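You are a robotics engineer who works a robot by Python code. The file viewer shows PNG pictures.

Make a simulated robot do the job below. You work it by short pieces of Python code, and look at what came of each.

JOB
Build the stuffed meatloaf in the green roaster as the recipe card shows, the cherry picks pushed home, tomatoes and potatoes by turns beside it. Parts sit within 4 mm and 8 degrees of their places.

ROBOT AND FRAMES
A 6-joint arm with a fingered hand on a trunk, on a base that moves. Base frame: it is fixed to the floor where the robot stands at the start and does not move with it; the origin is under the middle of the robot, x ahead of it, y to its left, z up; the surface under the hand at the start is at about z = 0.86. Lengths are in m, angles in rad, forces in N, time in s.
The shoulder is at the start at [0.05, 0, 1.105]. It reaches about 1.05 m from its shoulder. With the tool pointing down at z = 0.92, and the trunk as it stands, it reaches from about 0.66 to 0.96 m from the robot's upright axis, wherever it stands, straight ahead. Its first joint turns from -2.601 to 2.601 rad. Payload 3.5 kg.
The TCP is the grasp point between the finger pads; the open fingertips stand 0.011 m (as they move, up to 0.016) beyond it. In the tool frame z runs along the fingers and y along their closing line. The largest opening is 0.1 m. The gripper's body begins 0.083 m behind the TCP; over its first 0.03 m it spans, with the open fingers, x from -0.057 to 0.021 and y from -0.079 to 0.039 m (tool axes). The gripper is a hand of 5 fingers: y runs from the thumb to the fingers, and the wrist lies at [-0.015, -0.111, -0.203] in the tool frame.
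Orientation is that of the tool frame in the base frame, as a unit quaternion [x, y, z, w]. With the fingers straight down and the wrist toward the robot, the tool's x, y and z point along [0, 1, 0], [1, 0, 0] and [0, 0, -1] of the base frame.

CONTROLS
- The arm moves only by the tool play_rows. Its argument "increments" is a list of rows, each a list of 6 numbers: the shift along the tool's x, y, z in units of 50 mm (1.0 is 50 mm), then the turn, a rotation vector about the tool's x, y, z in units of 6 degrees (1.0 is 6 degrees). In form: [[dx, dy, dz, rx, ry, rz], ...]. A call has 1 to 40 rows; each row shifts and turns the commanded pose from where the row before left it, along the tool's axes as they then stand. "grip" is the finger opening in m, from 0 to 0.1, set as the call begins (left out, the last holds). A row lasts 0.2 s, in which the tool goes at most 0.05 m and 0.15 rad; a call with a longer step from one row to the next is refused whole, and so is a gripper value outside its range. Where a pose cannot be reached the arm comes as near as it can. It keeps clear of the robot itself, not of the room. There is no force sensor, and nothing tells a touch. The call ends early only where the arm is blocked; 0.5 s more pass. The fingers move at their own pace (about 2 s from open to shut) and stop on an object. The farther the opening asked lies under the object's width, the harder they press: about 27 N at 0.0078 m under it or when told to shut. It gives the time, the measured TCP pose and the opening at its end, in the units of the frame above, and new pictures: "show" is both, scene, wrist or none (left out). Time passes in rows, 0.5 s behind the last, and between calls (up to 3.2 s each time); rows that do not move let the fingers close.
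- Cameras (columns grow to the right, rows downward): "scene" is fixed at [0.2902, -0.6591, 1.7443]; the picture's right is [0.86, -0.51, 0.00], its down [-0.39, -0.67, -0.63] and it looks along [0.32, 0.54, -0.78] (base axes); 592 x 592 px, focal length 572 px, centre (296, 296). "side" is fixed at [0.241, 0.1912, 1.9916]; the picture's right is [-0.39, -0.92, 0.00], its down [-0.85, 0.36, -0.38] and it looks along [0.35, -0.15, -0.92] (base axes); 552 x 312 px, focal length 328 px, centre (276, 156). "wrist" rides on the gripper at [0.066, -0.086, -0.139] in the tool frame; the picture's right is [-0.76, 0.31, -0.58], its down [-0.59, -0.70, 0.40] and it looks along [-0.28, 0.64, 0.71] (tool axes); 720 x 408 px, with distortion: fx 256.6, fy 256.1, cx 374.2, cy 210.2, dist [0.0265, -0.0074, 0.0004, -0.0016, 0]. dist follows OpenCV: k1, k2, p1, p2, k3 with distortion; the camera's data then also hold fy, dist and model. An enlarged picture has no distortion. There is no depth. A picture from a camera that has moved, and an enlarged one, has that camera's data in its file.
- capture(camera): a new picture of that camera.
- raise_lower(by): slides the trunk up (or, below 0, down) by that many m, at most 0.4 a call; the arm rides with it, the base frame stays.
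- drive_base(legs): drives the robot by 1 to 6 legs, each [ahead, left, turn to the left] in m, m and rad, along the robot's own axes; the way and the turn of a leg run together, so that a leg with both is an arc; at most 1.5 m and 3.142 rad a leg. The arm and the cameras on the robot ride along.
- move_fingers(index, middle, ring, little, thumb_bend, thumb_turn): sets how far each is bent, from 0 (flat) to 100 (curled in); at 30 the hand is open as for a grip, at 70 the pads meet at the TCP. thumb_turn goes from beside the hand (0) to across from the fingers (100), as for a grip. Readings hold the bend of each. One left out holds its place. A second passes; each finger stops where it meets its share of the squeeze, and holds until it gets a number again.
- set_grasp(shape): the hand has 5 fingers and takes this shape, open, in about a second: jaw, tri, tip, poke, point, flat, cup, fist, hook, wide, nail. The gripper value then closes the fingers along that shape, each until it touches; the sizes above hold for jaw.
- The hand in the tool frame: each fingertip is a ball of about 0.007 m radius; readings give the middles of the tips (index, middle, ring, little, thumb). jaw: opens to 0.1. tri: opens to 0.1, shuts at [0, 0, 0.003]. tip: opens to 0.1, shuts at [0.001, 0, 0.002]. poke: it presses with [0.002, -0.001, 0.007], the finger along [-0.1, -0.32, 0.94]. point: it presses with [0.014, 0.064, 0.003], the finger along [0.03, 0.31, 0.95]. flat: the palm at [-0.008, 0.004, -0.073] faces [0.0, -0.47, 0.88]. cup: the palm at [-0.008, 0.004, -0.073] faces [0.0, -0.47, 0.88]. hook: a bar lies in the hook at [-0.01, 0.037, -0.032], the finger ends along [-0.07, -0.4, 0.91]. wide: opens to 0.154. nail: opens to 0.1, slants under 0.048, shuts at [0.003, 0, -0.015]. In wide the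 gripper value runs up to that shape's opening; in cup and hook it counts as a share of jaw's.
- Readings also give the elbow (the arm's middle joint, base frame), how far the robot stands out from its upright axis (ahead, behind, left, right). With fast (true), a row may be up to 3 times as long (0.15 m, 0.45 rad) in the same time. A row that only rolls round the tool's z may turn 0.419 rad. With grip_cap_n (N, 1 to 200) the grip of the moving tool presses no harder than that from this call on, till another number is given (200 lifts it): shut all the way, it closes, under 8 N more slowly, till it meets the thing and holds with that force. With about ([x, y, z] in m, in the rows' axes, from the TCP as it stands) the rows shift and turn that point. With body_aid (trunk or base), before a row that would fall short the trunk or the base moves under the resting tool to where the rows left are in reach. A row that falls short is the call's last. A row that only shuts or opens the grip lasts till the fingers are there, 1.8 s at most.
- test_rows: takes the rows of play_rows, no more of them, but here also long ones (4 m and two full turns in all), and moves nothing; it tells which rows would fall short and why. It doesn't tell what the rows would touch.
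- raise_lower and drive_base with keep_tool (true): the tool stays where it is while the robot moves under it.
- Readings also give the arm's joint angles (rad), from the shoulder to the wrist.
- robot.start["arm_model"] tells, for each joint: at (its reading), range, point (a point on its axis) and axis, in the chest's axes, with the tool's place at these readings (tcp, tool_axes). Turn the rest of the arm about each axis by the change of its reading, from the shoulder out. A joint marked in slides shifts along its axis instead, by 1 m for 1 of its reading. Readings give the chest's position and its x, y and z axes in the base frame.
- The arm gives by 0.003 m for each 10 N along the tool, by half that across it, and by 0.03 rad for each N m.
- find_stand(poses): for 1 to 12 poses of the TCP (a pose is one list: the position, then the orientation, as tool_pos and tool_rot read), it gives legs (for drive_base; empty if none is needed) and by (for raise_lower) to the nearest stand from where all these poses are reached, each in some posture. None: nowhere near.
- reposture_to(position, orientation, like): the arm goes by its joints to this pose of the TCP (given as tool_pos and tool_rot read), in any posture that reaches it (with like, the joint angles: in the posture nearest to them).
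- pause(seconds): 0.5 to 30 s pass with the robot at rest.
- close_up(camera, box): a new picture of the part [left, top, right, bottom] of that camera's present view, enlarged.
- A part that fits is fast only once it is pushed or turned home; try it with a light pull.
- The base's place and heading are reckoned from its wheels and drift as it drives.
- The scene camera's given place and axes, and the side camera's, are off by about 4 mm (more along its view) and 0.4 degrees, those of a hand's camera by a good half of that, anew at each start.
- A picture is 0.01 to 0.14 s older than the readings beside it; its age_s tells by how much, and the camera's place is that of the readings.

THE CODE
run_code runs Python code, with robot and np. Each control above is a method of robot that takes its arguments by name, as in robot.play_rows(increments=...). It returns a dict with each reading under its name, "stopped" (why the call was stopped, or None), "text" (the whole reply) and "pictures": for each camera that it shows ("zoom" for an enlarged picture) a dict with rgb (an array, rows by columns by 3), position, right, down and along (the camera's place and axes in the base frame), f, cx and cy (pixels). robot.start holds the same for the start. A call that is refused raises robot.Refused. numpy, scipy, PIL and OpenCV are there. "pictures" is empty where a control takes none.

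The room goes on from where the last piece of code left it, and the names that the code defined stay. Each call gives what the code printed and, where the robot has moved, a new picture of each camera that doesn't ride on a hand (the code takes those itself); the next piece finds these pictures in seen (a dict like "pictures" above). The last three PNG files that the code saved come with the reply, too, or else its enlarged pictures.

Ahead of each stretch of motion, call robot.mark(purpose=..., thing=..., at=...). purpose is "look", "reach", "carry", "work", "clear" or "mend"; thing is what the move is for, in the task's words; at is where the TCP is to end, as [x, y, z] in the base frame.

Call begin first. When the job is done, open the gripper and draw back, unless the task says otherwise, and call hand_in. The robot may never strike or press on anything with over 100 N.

Request:
begin()

```text
The code runs in /workdir/runs/start0.
t: 0.0
tool_pos: [0.7012, 0.2477, 1.1129]
tool_rot: [0.707, 0.707, -0.001, 0.0]
grip_width: 0.0998
shape: jaw
bend: [30.0, 30.0, 30.0, 30.0, 30.0, 98.0]
fingertips: [[0.0064, 0.0553, 0.0003], [-0.0109, 0.057, 0.0045], [-0.0286, 0.0568, 0.0006], [-0.0429, 0.0529, -0.0212], [-0.0004, -0.0576, 0.0026]]
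joint angles: [-0.403, 1.915, 0.0, 0.143, -0.246, -1.316, 0.393]
elbow: [0.5027, 0.1935, 1.2818]
trunk travel left (down, up): [-0.6, 0.11]
robot x, y, heading: [-0.002, 0.004, 0.001]
stands out: [0.771, 0.31, 0.332, 0.31]
chest position: [-0.0009, 0.0019, 1.1049]
chest axes: [[1.0, 0.0, 0.0006], [0.0, 1.0, -0.0012], [-0.0006, 0.0012, 1.0]]
at 0 s; pictures: scene, side
```

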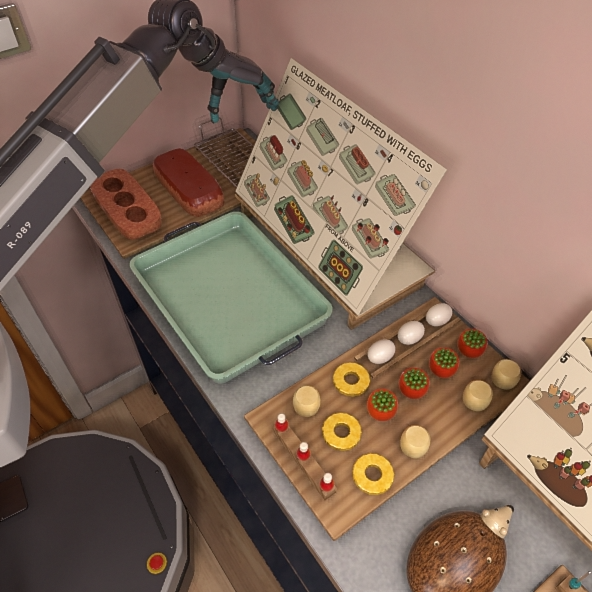

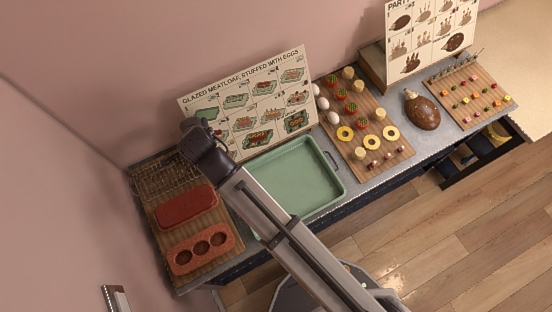

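```python
from PIL import Image
import json
print(robot.start.keys())
for k,v in robot.start.items():
    if k!='pictures': print(k, v)
def save(p,name):
    Image.fromarray(np.asarray(p['rgb']).astype(np.uint8)).save(name)
for k,p in robot.start['pictures'].items():
    print(k,{a:b for a,b in p.items() if a!='rgb'})
r=robot.close_up(camera='scene',box=[230,50,450,320]); save(r['pictures']['zoom'],'card.png'); print(r['pictures']['zoom']['rgb'].shape)
r=robot.close_up(camera='side',box=[170,35,330,170]); save(r['pictures']['zoom'],'card_side.png')
r=robot.capture(camera='wrist'); save(r['pictures']['wrist'],'wrist.png'); print({a:b for a,b in r['pictures']['wrist'].items() if a!='rgb'})
```

```text
dict_keys(['stopped', 'text', 't', 'tool_pos', 'tool_rot', 'grip_width', 'shape', 'bend', 'fingertips', 'joint angles', 'elbow', 'trunk travel left (down, up)', 'robot x, y, heading', 'stands out', 'chest position', 'chest axes', 'pictures', 'arm_model'])
stopped None
text t: 0.0
tool_pos: [0.7012, 0.2477, 1.1129]
tool_rot: [0.707, 0.707, -0.001, 0.0]
grip_width: 0.0998
shape: jaw
bend: [30.0, 30.0, 30.0, 30.0, 30.0, 98.0]
fingertips: [[0.0064, 0.0553, 0.0003], [-0.0109, 0.057, 0.0045], [-0.0286, 0.0568, 0.0006], [-0.0429, 0.0529, -0.0212], [-0.0004, -0.0576, 0.0026]]
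joint angles: [-0.403, 1.915, 0.0, 0.143, -0.246, -1.316, 0.393]
elbow: [0.5027, 0.1935, 1.2818]
trunk travel left (down, up): [-0.6, 0.11]
robot x, y, heading: [-0.002, 0.004, 0.001]
stands out: [0.771, 0.31, 0.332, 0.31]
chest position: [-0.0009, 0.0019, 1.1049]
chest axes: [[1.0, 0.0, 0.0006], [0.0, 1.0, -0.0012], [-0.0006, 0.0012, 1.0]]
t 0.0
tool_pos [0.7012, 0.2477, 1.1129]
tool_rot [0.707, 0.707, -0.001, 0.0]
grip_width 0.0998
shape jaw
bend [30.0, 30.0, 30.0, 30.0, 30.0, 98.0]
fingertips [[0.0064, 0.0553, 0.0003], [-0.0109, 0.057, 0.0045], [-0.0286, 0.0568, 0.0006], [-0.0429, 0.0529, -0.0212], [-0.0004, -0.0576, 0.0026]]
joint angles [-0.403, 1.915, 0.0, 0.143, -0.246, -1.316, 0.393]
elbow [0.5027, 0.1935, 1.2818]
trunk travel left (down, up) [-0.6, 0.11]
robot x, y, heading [-0.002, 0.004, 0.001]
stands out [0.771, 0.31, 0.332, 0.31]
chest position [-0.0009, 0.0019, 1.1049]
chest axes [[1.0, 0.0, 0.0006], [0.0, 1.0, -0.0012], [-0.0006, 0.0012, 1.0]]
arm_model {'at': [-0.40369, 1.91428, 0.0, 0.14347, -0.24679, -1.3158, 0.39218], 'range': [[-2.56563, 2.56563], [0.66323, 2.40855], [0.0, 0.0], [0.0, 0.33161], [-2.86234, 2.86234], [-2.00713, 2.00713], [-3.00197, 3.00197]], 'point': [[0.0506, -0.0011, -0.1297], [0.0507, -0.0013, 0.0003], [0.3625, 0.1317, 0.1214], [0.504, 0.1921, 0.1764], [0.504, 0.1921, 0.1764], [0.5906, 0.2291, 0.2101], [0.6297, 0.2291, 0.1582]], 'axis': [[-0.0006, 0.0012, -1.0], [0.3929, -0.9196, -0.0013], [0.0, 0.0, 0.0], [0.8661, 0.3695, 0.3366], [0.8661, 0.3695, 0.3366], [0.3055, -0.9243, 0.2287], [0.6013, 0.001, -0.799]], 'slides': [False, False, False, True, False, False, False], 'tcp': [0.7017, 0.2443, 0.0071], 'tool_axes': [[-0.0001, 1.0, 0.0012], [1.0, 0.0001, -0.0006], [-0.0006, 0.0012, -1.0]]}
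scene {'position': array([ 0.2902, -0.6591,  1.7443]), 'right': array([ 0.8613, -0.508 ,  0.    ]), 'down': array([-0.3939, -0.6677, -0.6317]), 'along': array([ 0.3209,  0.5441, -0.7752]), 'f': 571.6, 'cx': 296.0, 'cy': 296.0, 'age_s': 0.051}
wrist {'position': array([0.6145, 0.3127, 1.2504]), 'right': array([ 0.3068, -0.756 ,  0.5782]), 'down': array([-0.7032, -0.5894, -0.3977]), 'along': array([ 0.6415, -0.2846, -0.7124]), 'f': 256.6, 'cx': 374.2, 'cy': 210.2, 'fy': 256.1, 'dist': array([ 0.0265, -0.0074,  0.0004, -0.0016,  0.    ]), 'model': 'radial', 'age_s': 0.036}
side {'position': array([0.241 , 0.1912, 1.9916]), 'right': array([-0.3942, -0.919 ,  0.    ]), 'down': array([-0.8489,  0.3641, -0.3832]), 'along': array([ 0.3522, -0.151 , -0.9237]), 'f': 328.4, 'cx': 276.0, 'cy': 156.0, 'age_s': 0.026}
(592, 592, 3)
{'position': array([0.6145, 0.3127, 1.2504]), 'right': array([ 0.3068, -0.756 ,  0.5782]), 'down': array([-0.7032, -0.5894, -0.3977]), 'along': array([ 0.6415, -0.2846, -0.7124]), 'f': 256.6, 'cx': 374.2, 'cy': 210.2, 'fy': 256.1, 'dist': array([ 0.0265, -0.0074,  0.0004, -0.0016,  0.    ]), 'model': 'radial', 'age_s': 0.036}
at 0 s; pictures: card.png, card_side.png, wrist.png
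```

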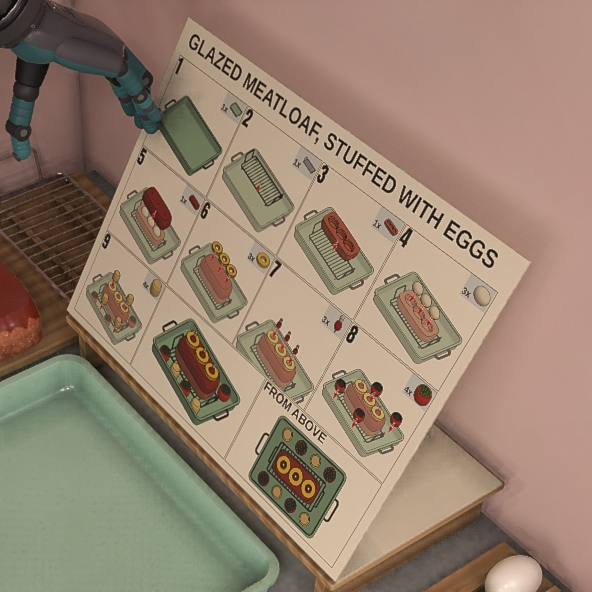

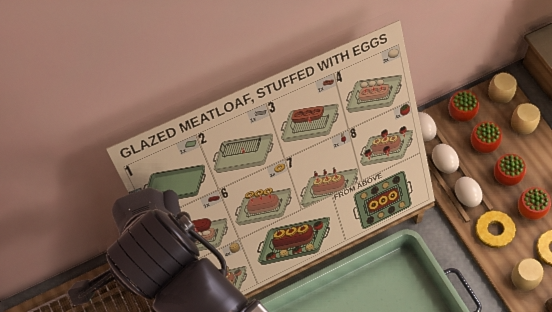

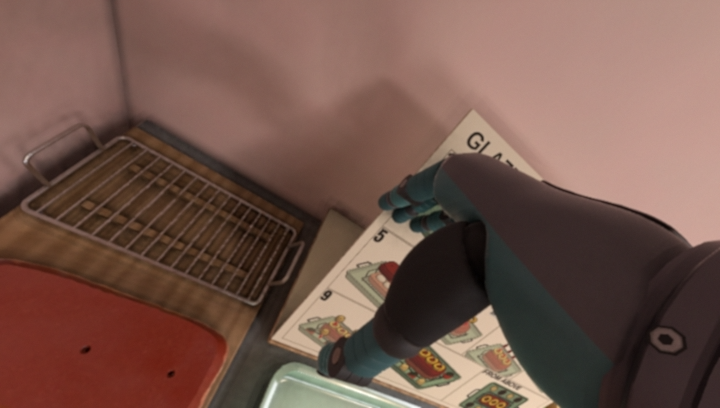

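```python
def zoom(cam,box,name=None):
    r=robot.close_up(camera=cam,box=box); p=r['pictures']['zoom']
    if name: save(p,name)
    return p
z1=zoom('scene',[312,220,402,310],'a.png')
z2=zoom('scene',[255,175,345,265],'b.png')
z3=zoom('scene',[335,160,435,260],'c.png')
print({a:b for a,b in z1.items() if a!='rgb'})
```

```text
{'position': array([ 0.2902, -0.6591,  1.7443]), 'right': array([ 0.8613, -0.508 ,  0.    ]), 'down': array([-0.3939, -0.6677, -0.6317]), 'along': array([ 0.3209,  0.5441, -0.7752]), 'f': 3760.0, 'cx': -105.2, 'cy': 499.9, 'age_s': 0.051}
at 0 s; pictures: a.png, b.png, c.png
```

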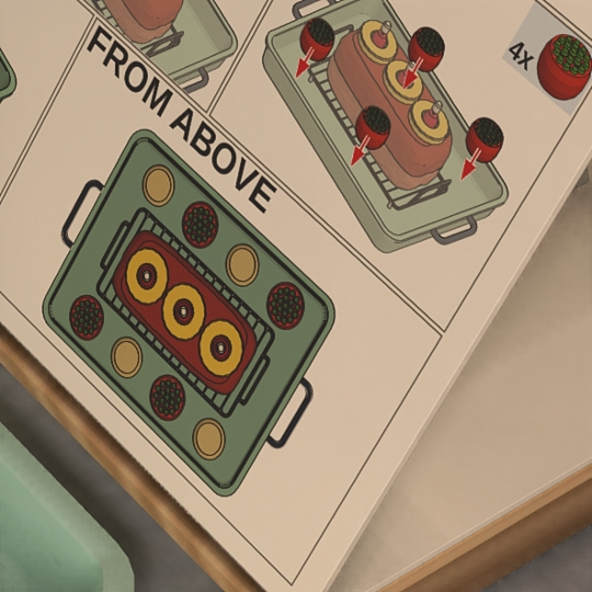

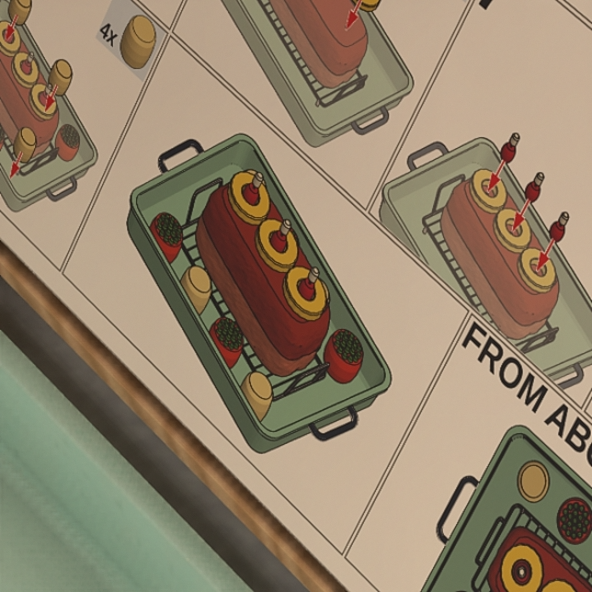

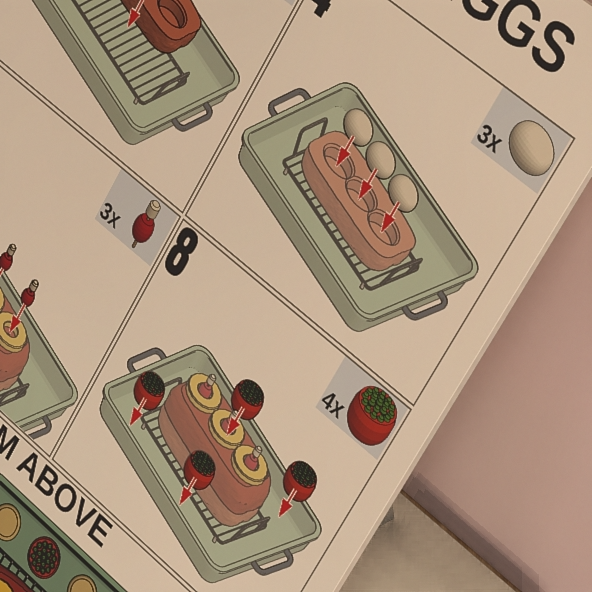

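```python
import cv2, time
from scipy.spatial.transform import Rotation as Rot
from scipy.optimize import least_squares
def cam_of(p): return {k:(np.array(v) if k in('position','right','down','along','dist') else v) for k,v in p.items() if k!='rgb'}
def proj(c,P):
    P=np.atleast_2d(np.array(P,float))-c['position']
    x=P@c['right']/(P@c['along']); y=P@c['down']/(P@c['along'])
    if c.get('dist') is not None:
        k1,k2,p1,p2,k3=c['dist']; r2=x*x+y*y; rad=1+k1*r2+k2*r2*r2+k3*r2**3
        x,y=x*rad+2*p1*x*y+p2*(r2+2*x*x), y*rad+p1*(r2+2*y*y)+2*p2*x*y
    return np.stack([c['cx']+c['f']*x,c['cy']+c.get('fy',c['f'])*y],1)
def ray(c,uv):
    x=(uv[0]-c['cx'])/c['f']; y=(uv[1]-c['cy'])/c.get('fy',c['f'])
    if c.get('dist') is not None:
        k1,k2,p1,p2,k3=c['dist']; x0,y0=x,y
        for _ in range(20):
            r2=x*x+y*y; rad=1+k1*r2+k2*r2*r2+k3*r2**3
            x,y=(x0-(2*p1*x*y+p2*(r2+2*x*x)))/rad,(y0-(p1*(r2+2*y*y)+2*p2*x*y))/rad
    d=c['along']+x*c['right']+y*c['down']; return d/np.linalg.norm(d)
def onz(c,uv,z):
    d=ray(c,uv); return c['position']+d*(z-c['position'][2])/d[2]
def tri(obs):
    A=np.zeros((3,3));b=np.zeros(3)
    for c,uv in obs:
        d=ray(c,uv); M=np.eye(3)-np.outer(d,d); A+=M; b+=M@c['position']
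    P=np.linalg.solve(A,b)
    return P,[float(np.linalg.norm(np.cross(P-c['position'],ray(c,uv)))) for c,uv in obs]
def mosaic(cam,box=None,S=6):
    base=robot.capture(camera=cam)['pictures'][cam]; H,W=base['rgb'].shape[:2]
    if box is None: box=[0,0,W,H]
    c=cam_of(base); c.pop('dist',None); c.pop('fy',None)
    tw,th=W/S,H/S
    out=np.zeros((int((box[3]-box[1])*S),int((box[2]-box[0])*S),3),np.uint8)
    C=dict(c); C['f']=c['f']*S; C['cx']=(c['cx']-box[0])*S; C['cy']=(c['cy']-box[1])*S
    nx=int(np.ceil((box[2]-box[0])/(tw-4))); ny=int(np.ceil((box[3]-box[1])/(th-4)))
    for i in range(nx):
        for j in range(ny):
            l=min(max(box[0]-1+i*(tw-4),0),W-tw); t=min(max(box[1]-1+j*(th-4),0),H-th)
            p=zoom(cam,[l,t,l+tw,t+th]); s=C['f']/p['f']
            # continuous coords: pixel centre = index+0.5
            M=np.array([[s,0,C['cx']-s*p['cx']+0.5*s-0.5],[0,s,C['cy']-s*p['cy']+0.5*s-0.5]])
            w=cv2.warpAffine(np.asarray(p['rgb']),M,(out.shape[1],out.shape[0]),flags=cv2.INTER_CUBIC)
            m=cv2.warpAffine(np.ones(p['rgb'].shape[:2],np.uint8)*255,M,(out.shape[1],out.shape[0]))
            m=cv2.erode(m,np.ones((5,5),np.uint8))>250
            out[m]=w[m]
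    C['rgb']=out
    return C
t0=time.time()
MS=mosaic('scene'); MD=mosaic('side')
print(time.time()-t0, MS['rgb'].shape, MD['rgb'].shape)
def crop(C,box,name,s=1):
    im=Image.fromarray(C['rgb']).crop(box)
    if s!=1: im=im.resize((int(im.width*s),int(im.height*s)),Image.BICUBIC)
    im.save(name)
crop(MS,[1400,1700,3200,3300],'a.png',0.8)
crop(MS,[400,600,2100,2400],'b.png',0.8)
crop(MD,[700,200,2600,1800],'c.png',0.8)
```

```text
83.11885809898376 (3552, 3552, 3) (1872, 3312, 3)
at 0 s; pictures: a.png, b.png, c.png
```

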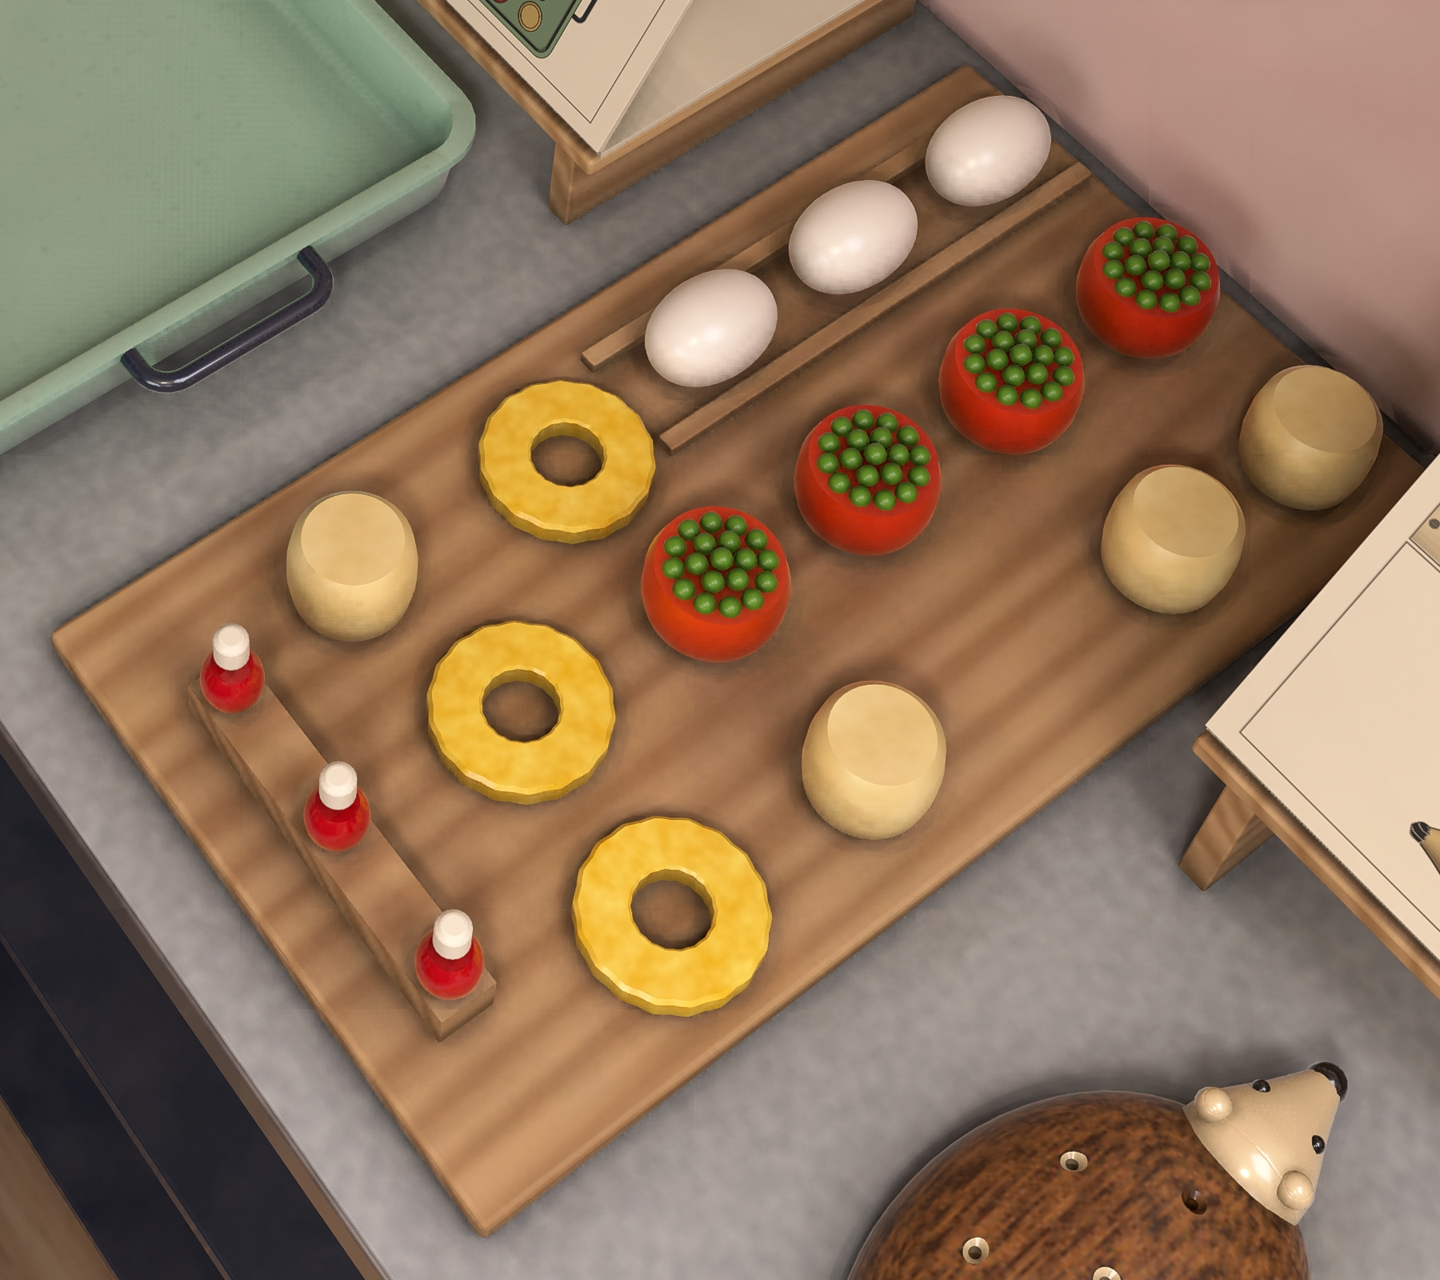

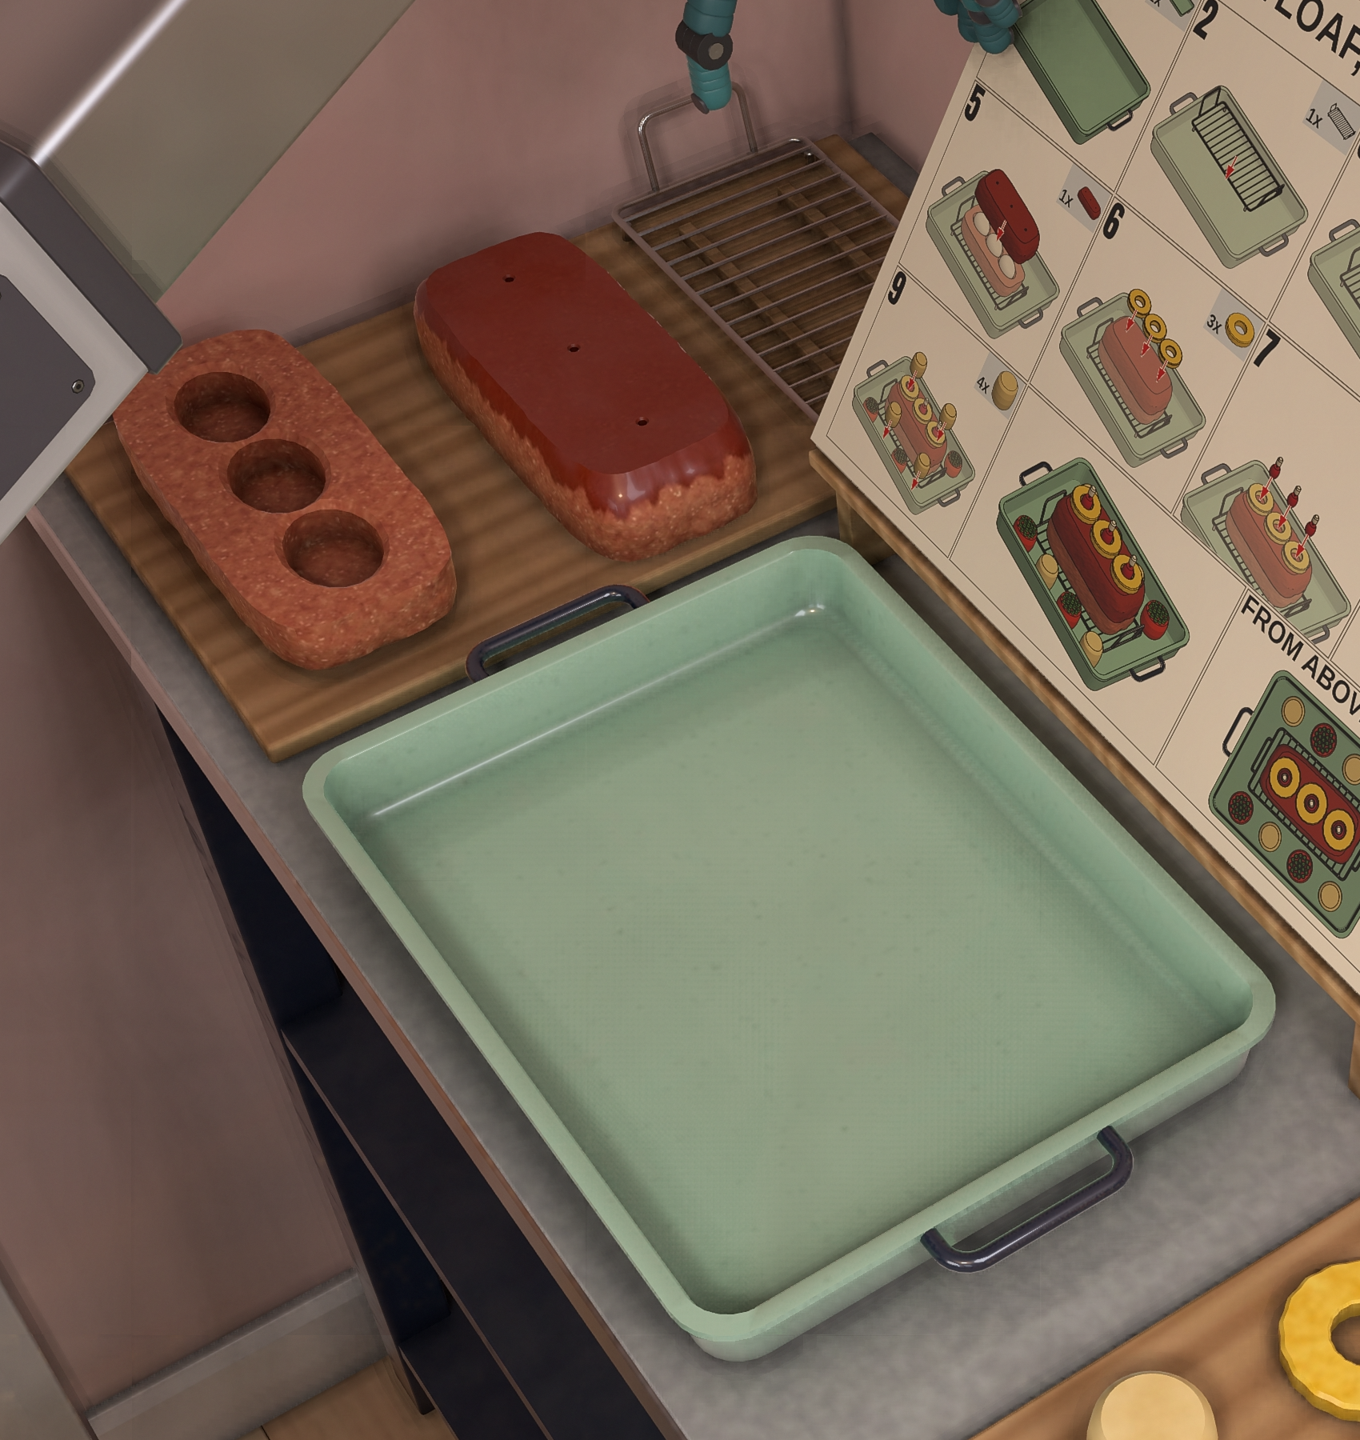

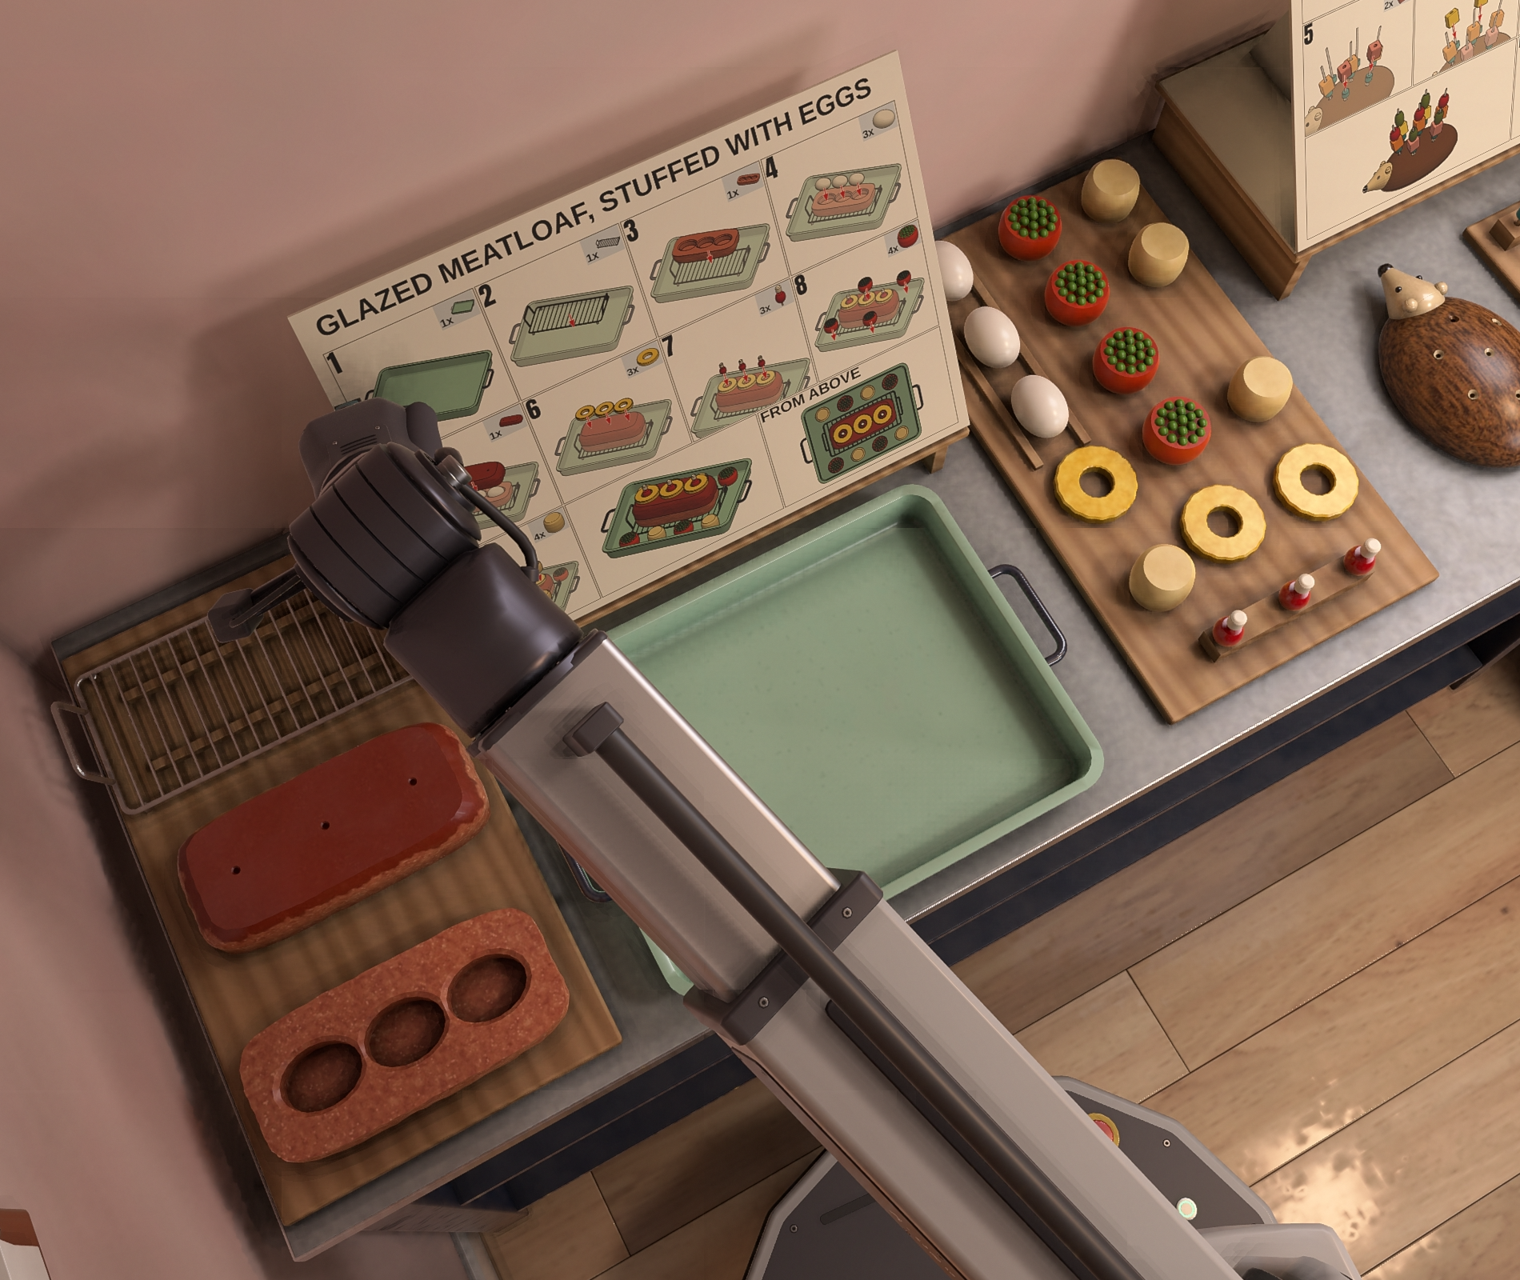

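```python
A=lambda u,v:(1400+u/0.8,1700+v/0.8)
B=lambda u,v:(400+u/0.8,600+v/0.8)
Cc=lambda u,v:(700+u/0.8,200+v/0.8)
pairs={
'hole_l':(B(509,279),Cc(236,870)),'hole_m':(B(573,348),Cc(325,825)),'hole_r':(B(642,421),Cc(413,781)),
'pick1':(A(231,636),Cc(1238,617)),'pick2':(A(338,774),Cc(1306,581)),'pick3':(A(453,924),Cc(1373,545)),
'boardR_nl':(A(52,636),Cc(1174,719)),'boardR_nr':(A(486,1229),Cc(1438,574)),
'boardL_nr':(B(272,755),Cc(621,1040)),
'pot1':(A(352,538),Cc(1166,570)),'pot2':(A(882,728),Cc(1266,381)),'pot3':(A(1185,511),Cc(1163,245)),'pot4':(A(1323,408),Cc(1114,180)),
'ring1':(A(567,454),Cc(1097,481)),'ring2':(A(521,705),Cc(1225,521)),'ring3':(A(672,909),Cc(1318,479)),
'egg1':(A(711,327),Cc(1040,406)),'egg2':(A(853,237),Cc(991,337)),
'cav_l':(B(222,406),Cc(323,1076)),'cav_m':(B(276,475),Cc(405,1031)),'cav_r':(B(333,547),Cc(487,988)),
'card_br':(A(599,152),Cc(969,428)),
'card_tr':((230*6+531*270*6/592-(270-220)*3,50*6+262*270*6/592),Cc(898,51)),
'card_tl':((230*6+189*270*6/592-(270-220)*3,50*6+18*270*6/592),Cc(288,317)),
}
for k,(a,b) in pairs.items():
    P,e=tri([(MS,a),(MD,b)]); print(k,P.round(4),np.round(e,4))
crop(MS,[1350,300,2750,1950],'a.png',1)
```

```text
hole_l [0.6013 0.4334 0.9099] [0.0026 0.0026]
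hole_m [0.6068 0.3673 0.9112] [0.0029 0.0029]
hole_r [0.6124 0.3007 0.9124] [0.0028 0.0028]
pick1 [ 0.4865 -0.2864  0.9337] [0.003 0.003]
pick2 [ 0.4915 -0.3454  0.9346] [0.0029 0.0029]
pick3 [ 0.4966 -0.4049  0.9355] [0.003 0.003]
boardR_nl [ 0.4471 -0.2282  0.8764] [0.0037 0.0037]
boardR_nr [ 0.4697 -0.4714  0.8761] [0.0037 0.0037]
boardL_nr [0.397  0.2315 0.8664] [0.002 0.002]
pot1 [ 0.5456 -0.2654  0.9124] [0.0029 0.0029]
pot2 [ 0.6566 -0.4141  0.9146] [0.0021 0.0021]
pot3 [ 0.8    -0.4022  0.9115] [0.0034 0.0034]
pot4 [ 0.8718 -0.3955  0.9115] [0.0042 0.0042]
ring1 [ 0.6395 -0.2631  0.8865] [0.0041 0.0041]
ring2 [ 0.57   -0.3374  0.8878] [0.0037 0.0037]
ring3 [ 0.5727 -0.4216  0.8883] [0.0039 0.0039]
egg1 [ 0.7126 -0.2489  0.895 ] [0.0042 0.0042]
egg2 [ 0.785 -0.242  0.893] [0.0047 0.0047]
cav_l [0.4486 0.4198 0.904 ] [0.0014 0.0014]
cav_m [0.4543 0.3609 0.9037] [0.0019 0.0019]
cav_r [0.4594 0.3011 0.9043] [0.0018 0.0018]
card_br [ 0.7058 -0.1786  0.9253] [0.0024 0.0024]
card_tr [ 0.8556 -0.1664  1.1846] [0.0038 0.0038]
card_tl [0.8202 0.2521 1.181 ] [0.0038 0.0038]
at 0 s; pictures: a.png
```

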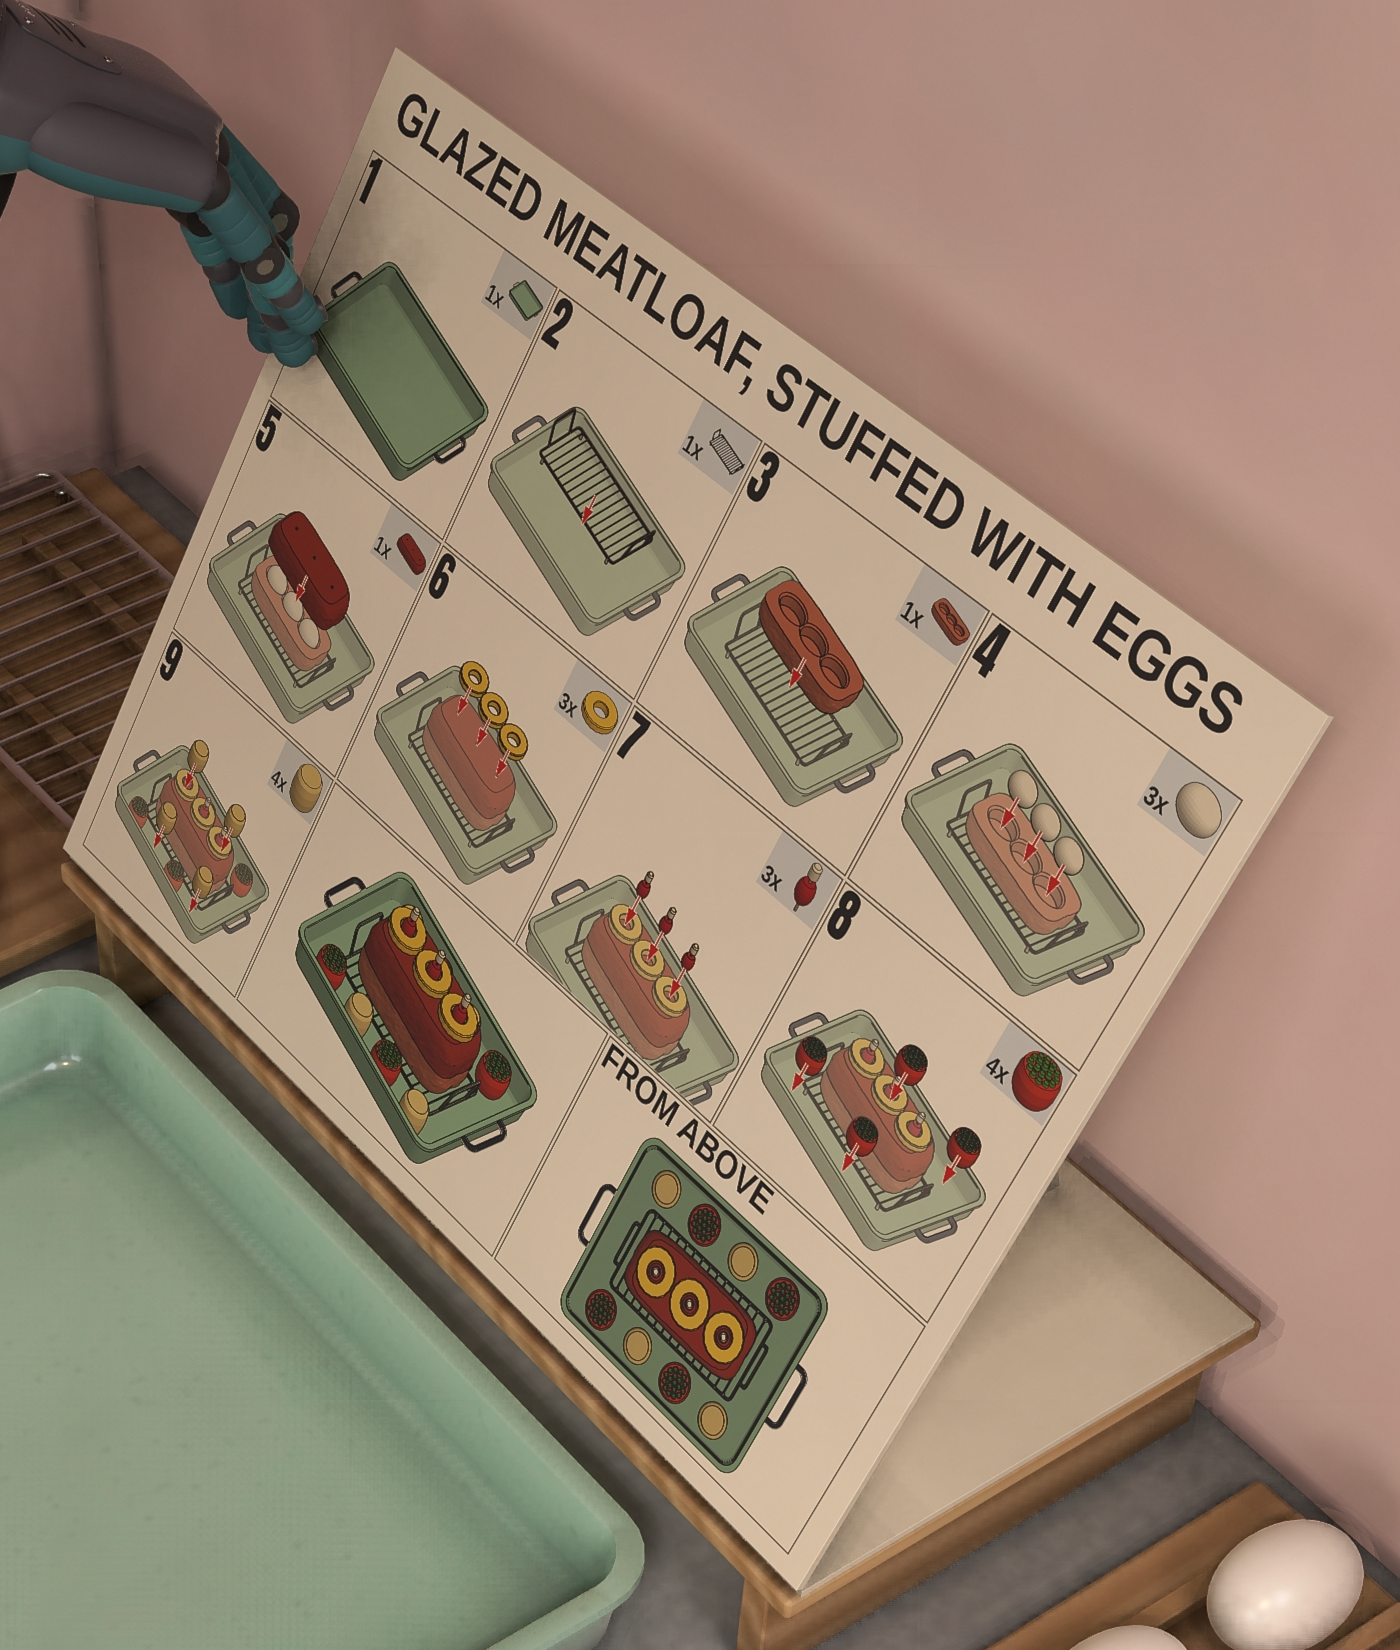

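```python
src=np.float32([[395,48],[1328,716],[797,1589],[63,848]])+np.float32([1350,300])
Wc,Hc=4200,2970
Hm=cv2.getPerspectiveTransform(src-0.5,np.float32([[0,0],[Wc,0],[Wc,Hc],[0,Hc]])-0.5)
card=cv2.warpPerspective(MS['rgb'],Hm,(Wc,Hc),flags=cv2.INTER_CUBIC)
Image.fromarray(card).resize((1680,1188),Image.LANCZOS).save('a.png')
Image.fromarray(card).crop((2900,1950,4100,2950)).save('b.png')
Image.fromarray(card).crop((1100,1950,2600,2950)).save('c.png')
```

```text
at 0 s; pictures: a.png, b.png, c.png
```

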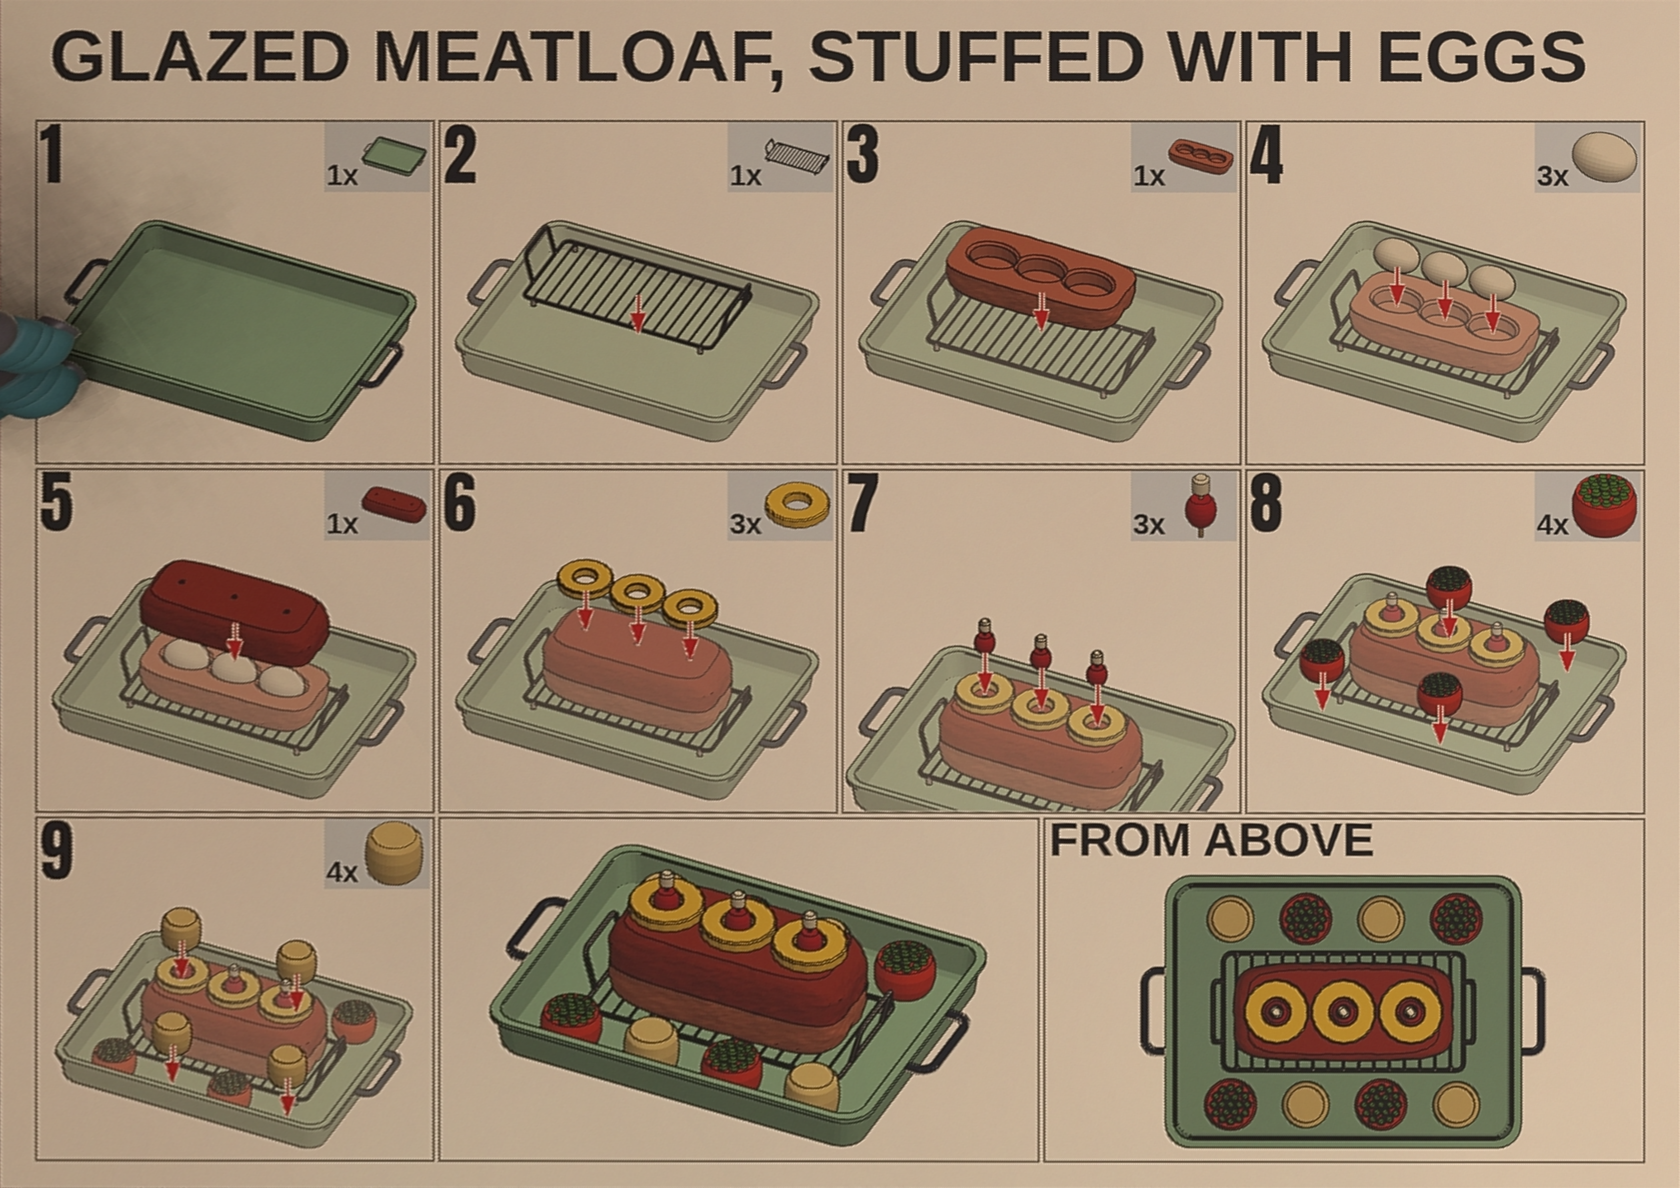

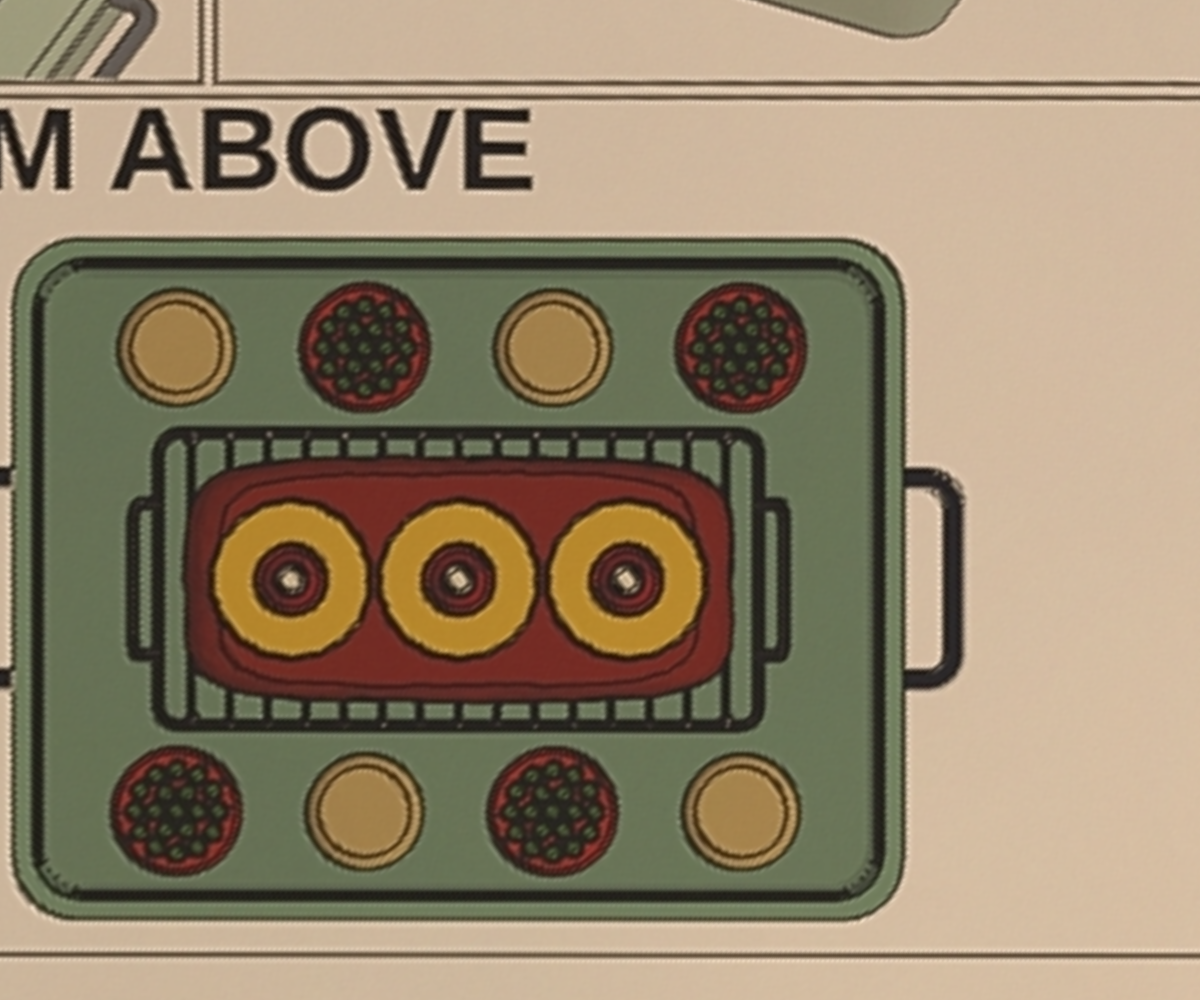

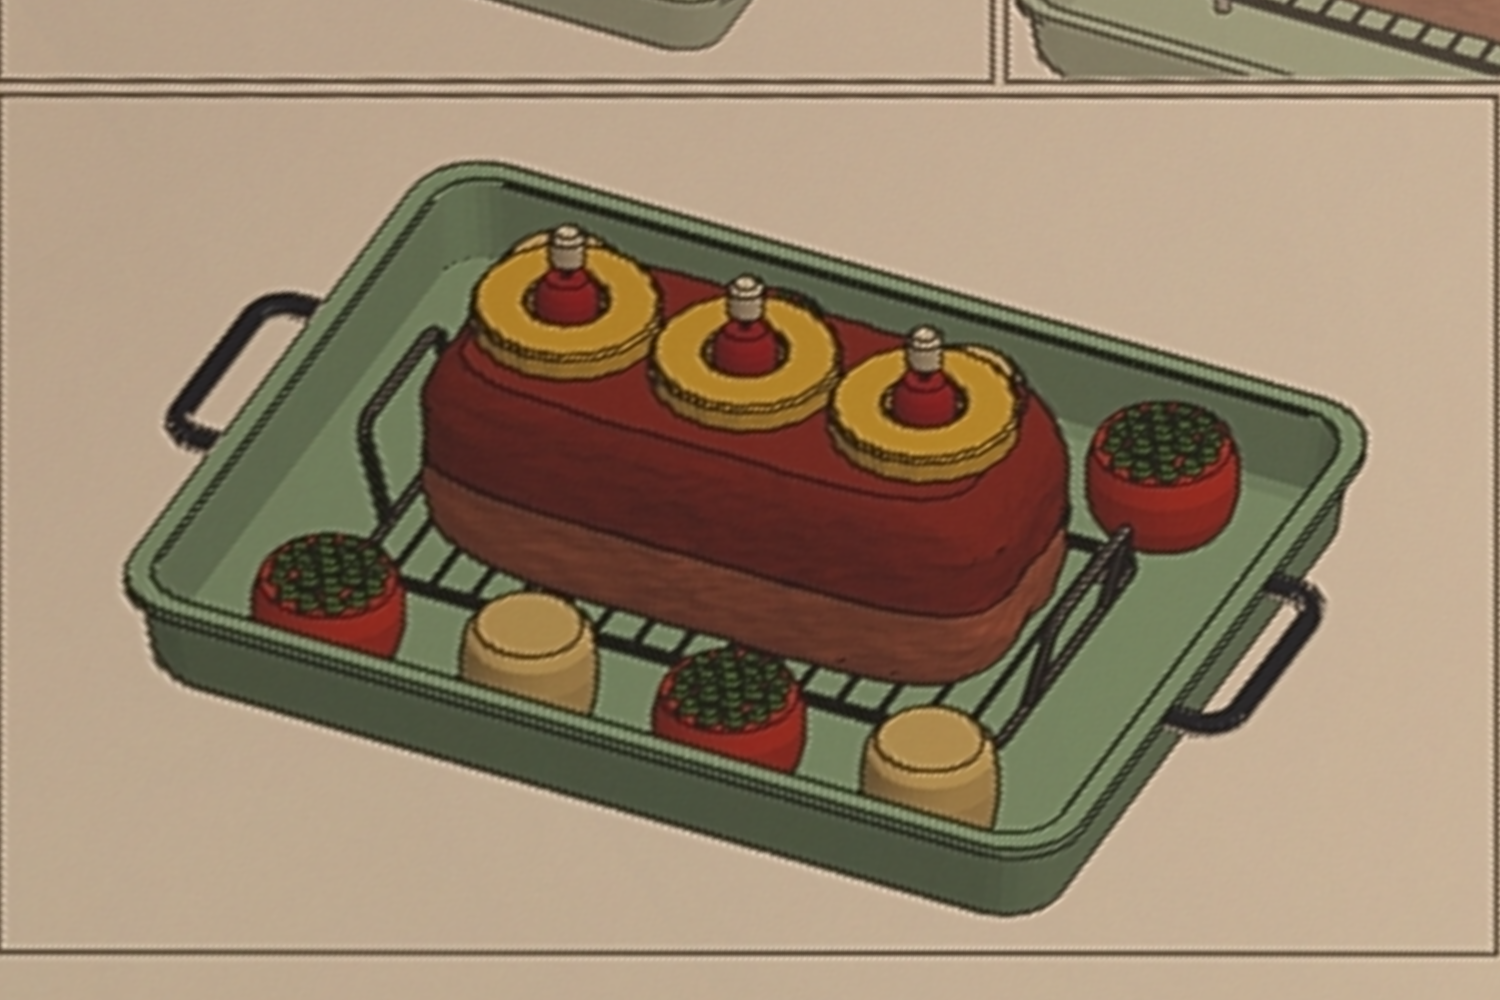

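```python
MW0=mosaic('wrist',box=[0,80,400,408],S=4) if False else None
p=zoom('wrist',[0,100,330,330],'a.png'); print({a:b for a,b in p.items() if a!='rgb'}, p['rgb'].shape)
crop(MS,[1100,650,1650,1200],'b.png',2.5)
crop(MD,[720,850,1300,1300],'c.png',2.5)
```

```text
{'position': array([0.6145, 0.3127, 1.2504]), 'right': array([ 0.3068, -0.756 ,  0.5782]), 'down': array([-0.7032, -0.5894, -0.3977]), 'along': array([ 0.6415, -0.2846, -0.7124]), 'f': 461.0, 'cx': 660.8, 'cy': 197.3, 'age_s': 0.036} (411, 720, 3)
at 0 s; pictures: a.png, b.png, c.png
```

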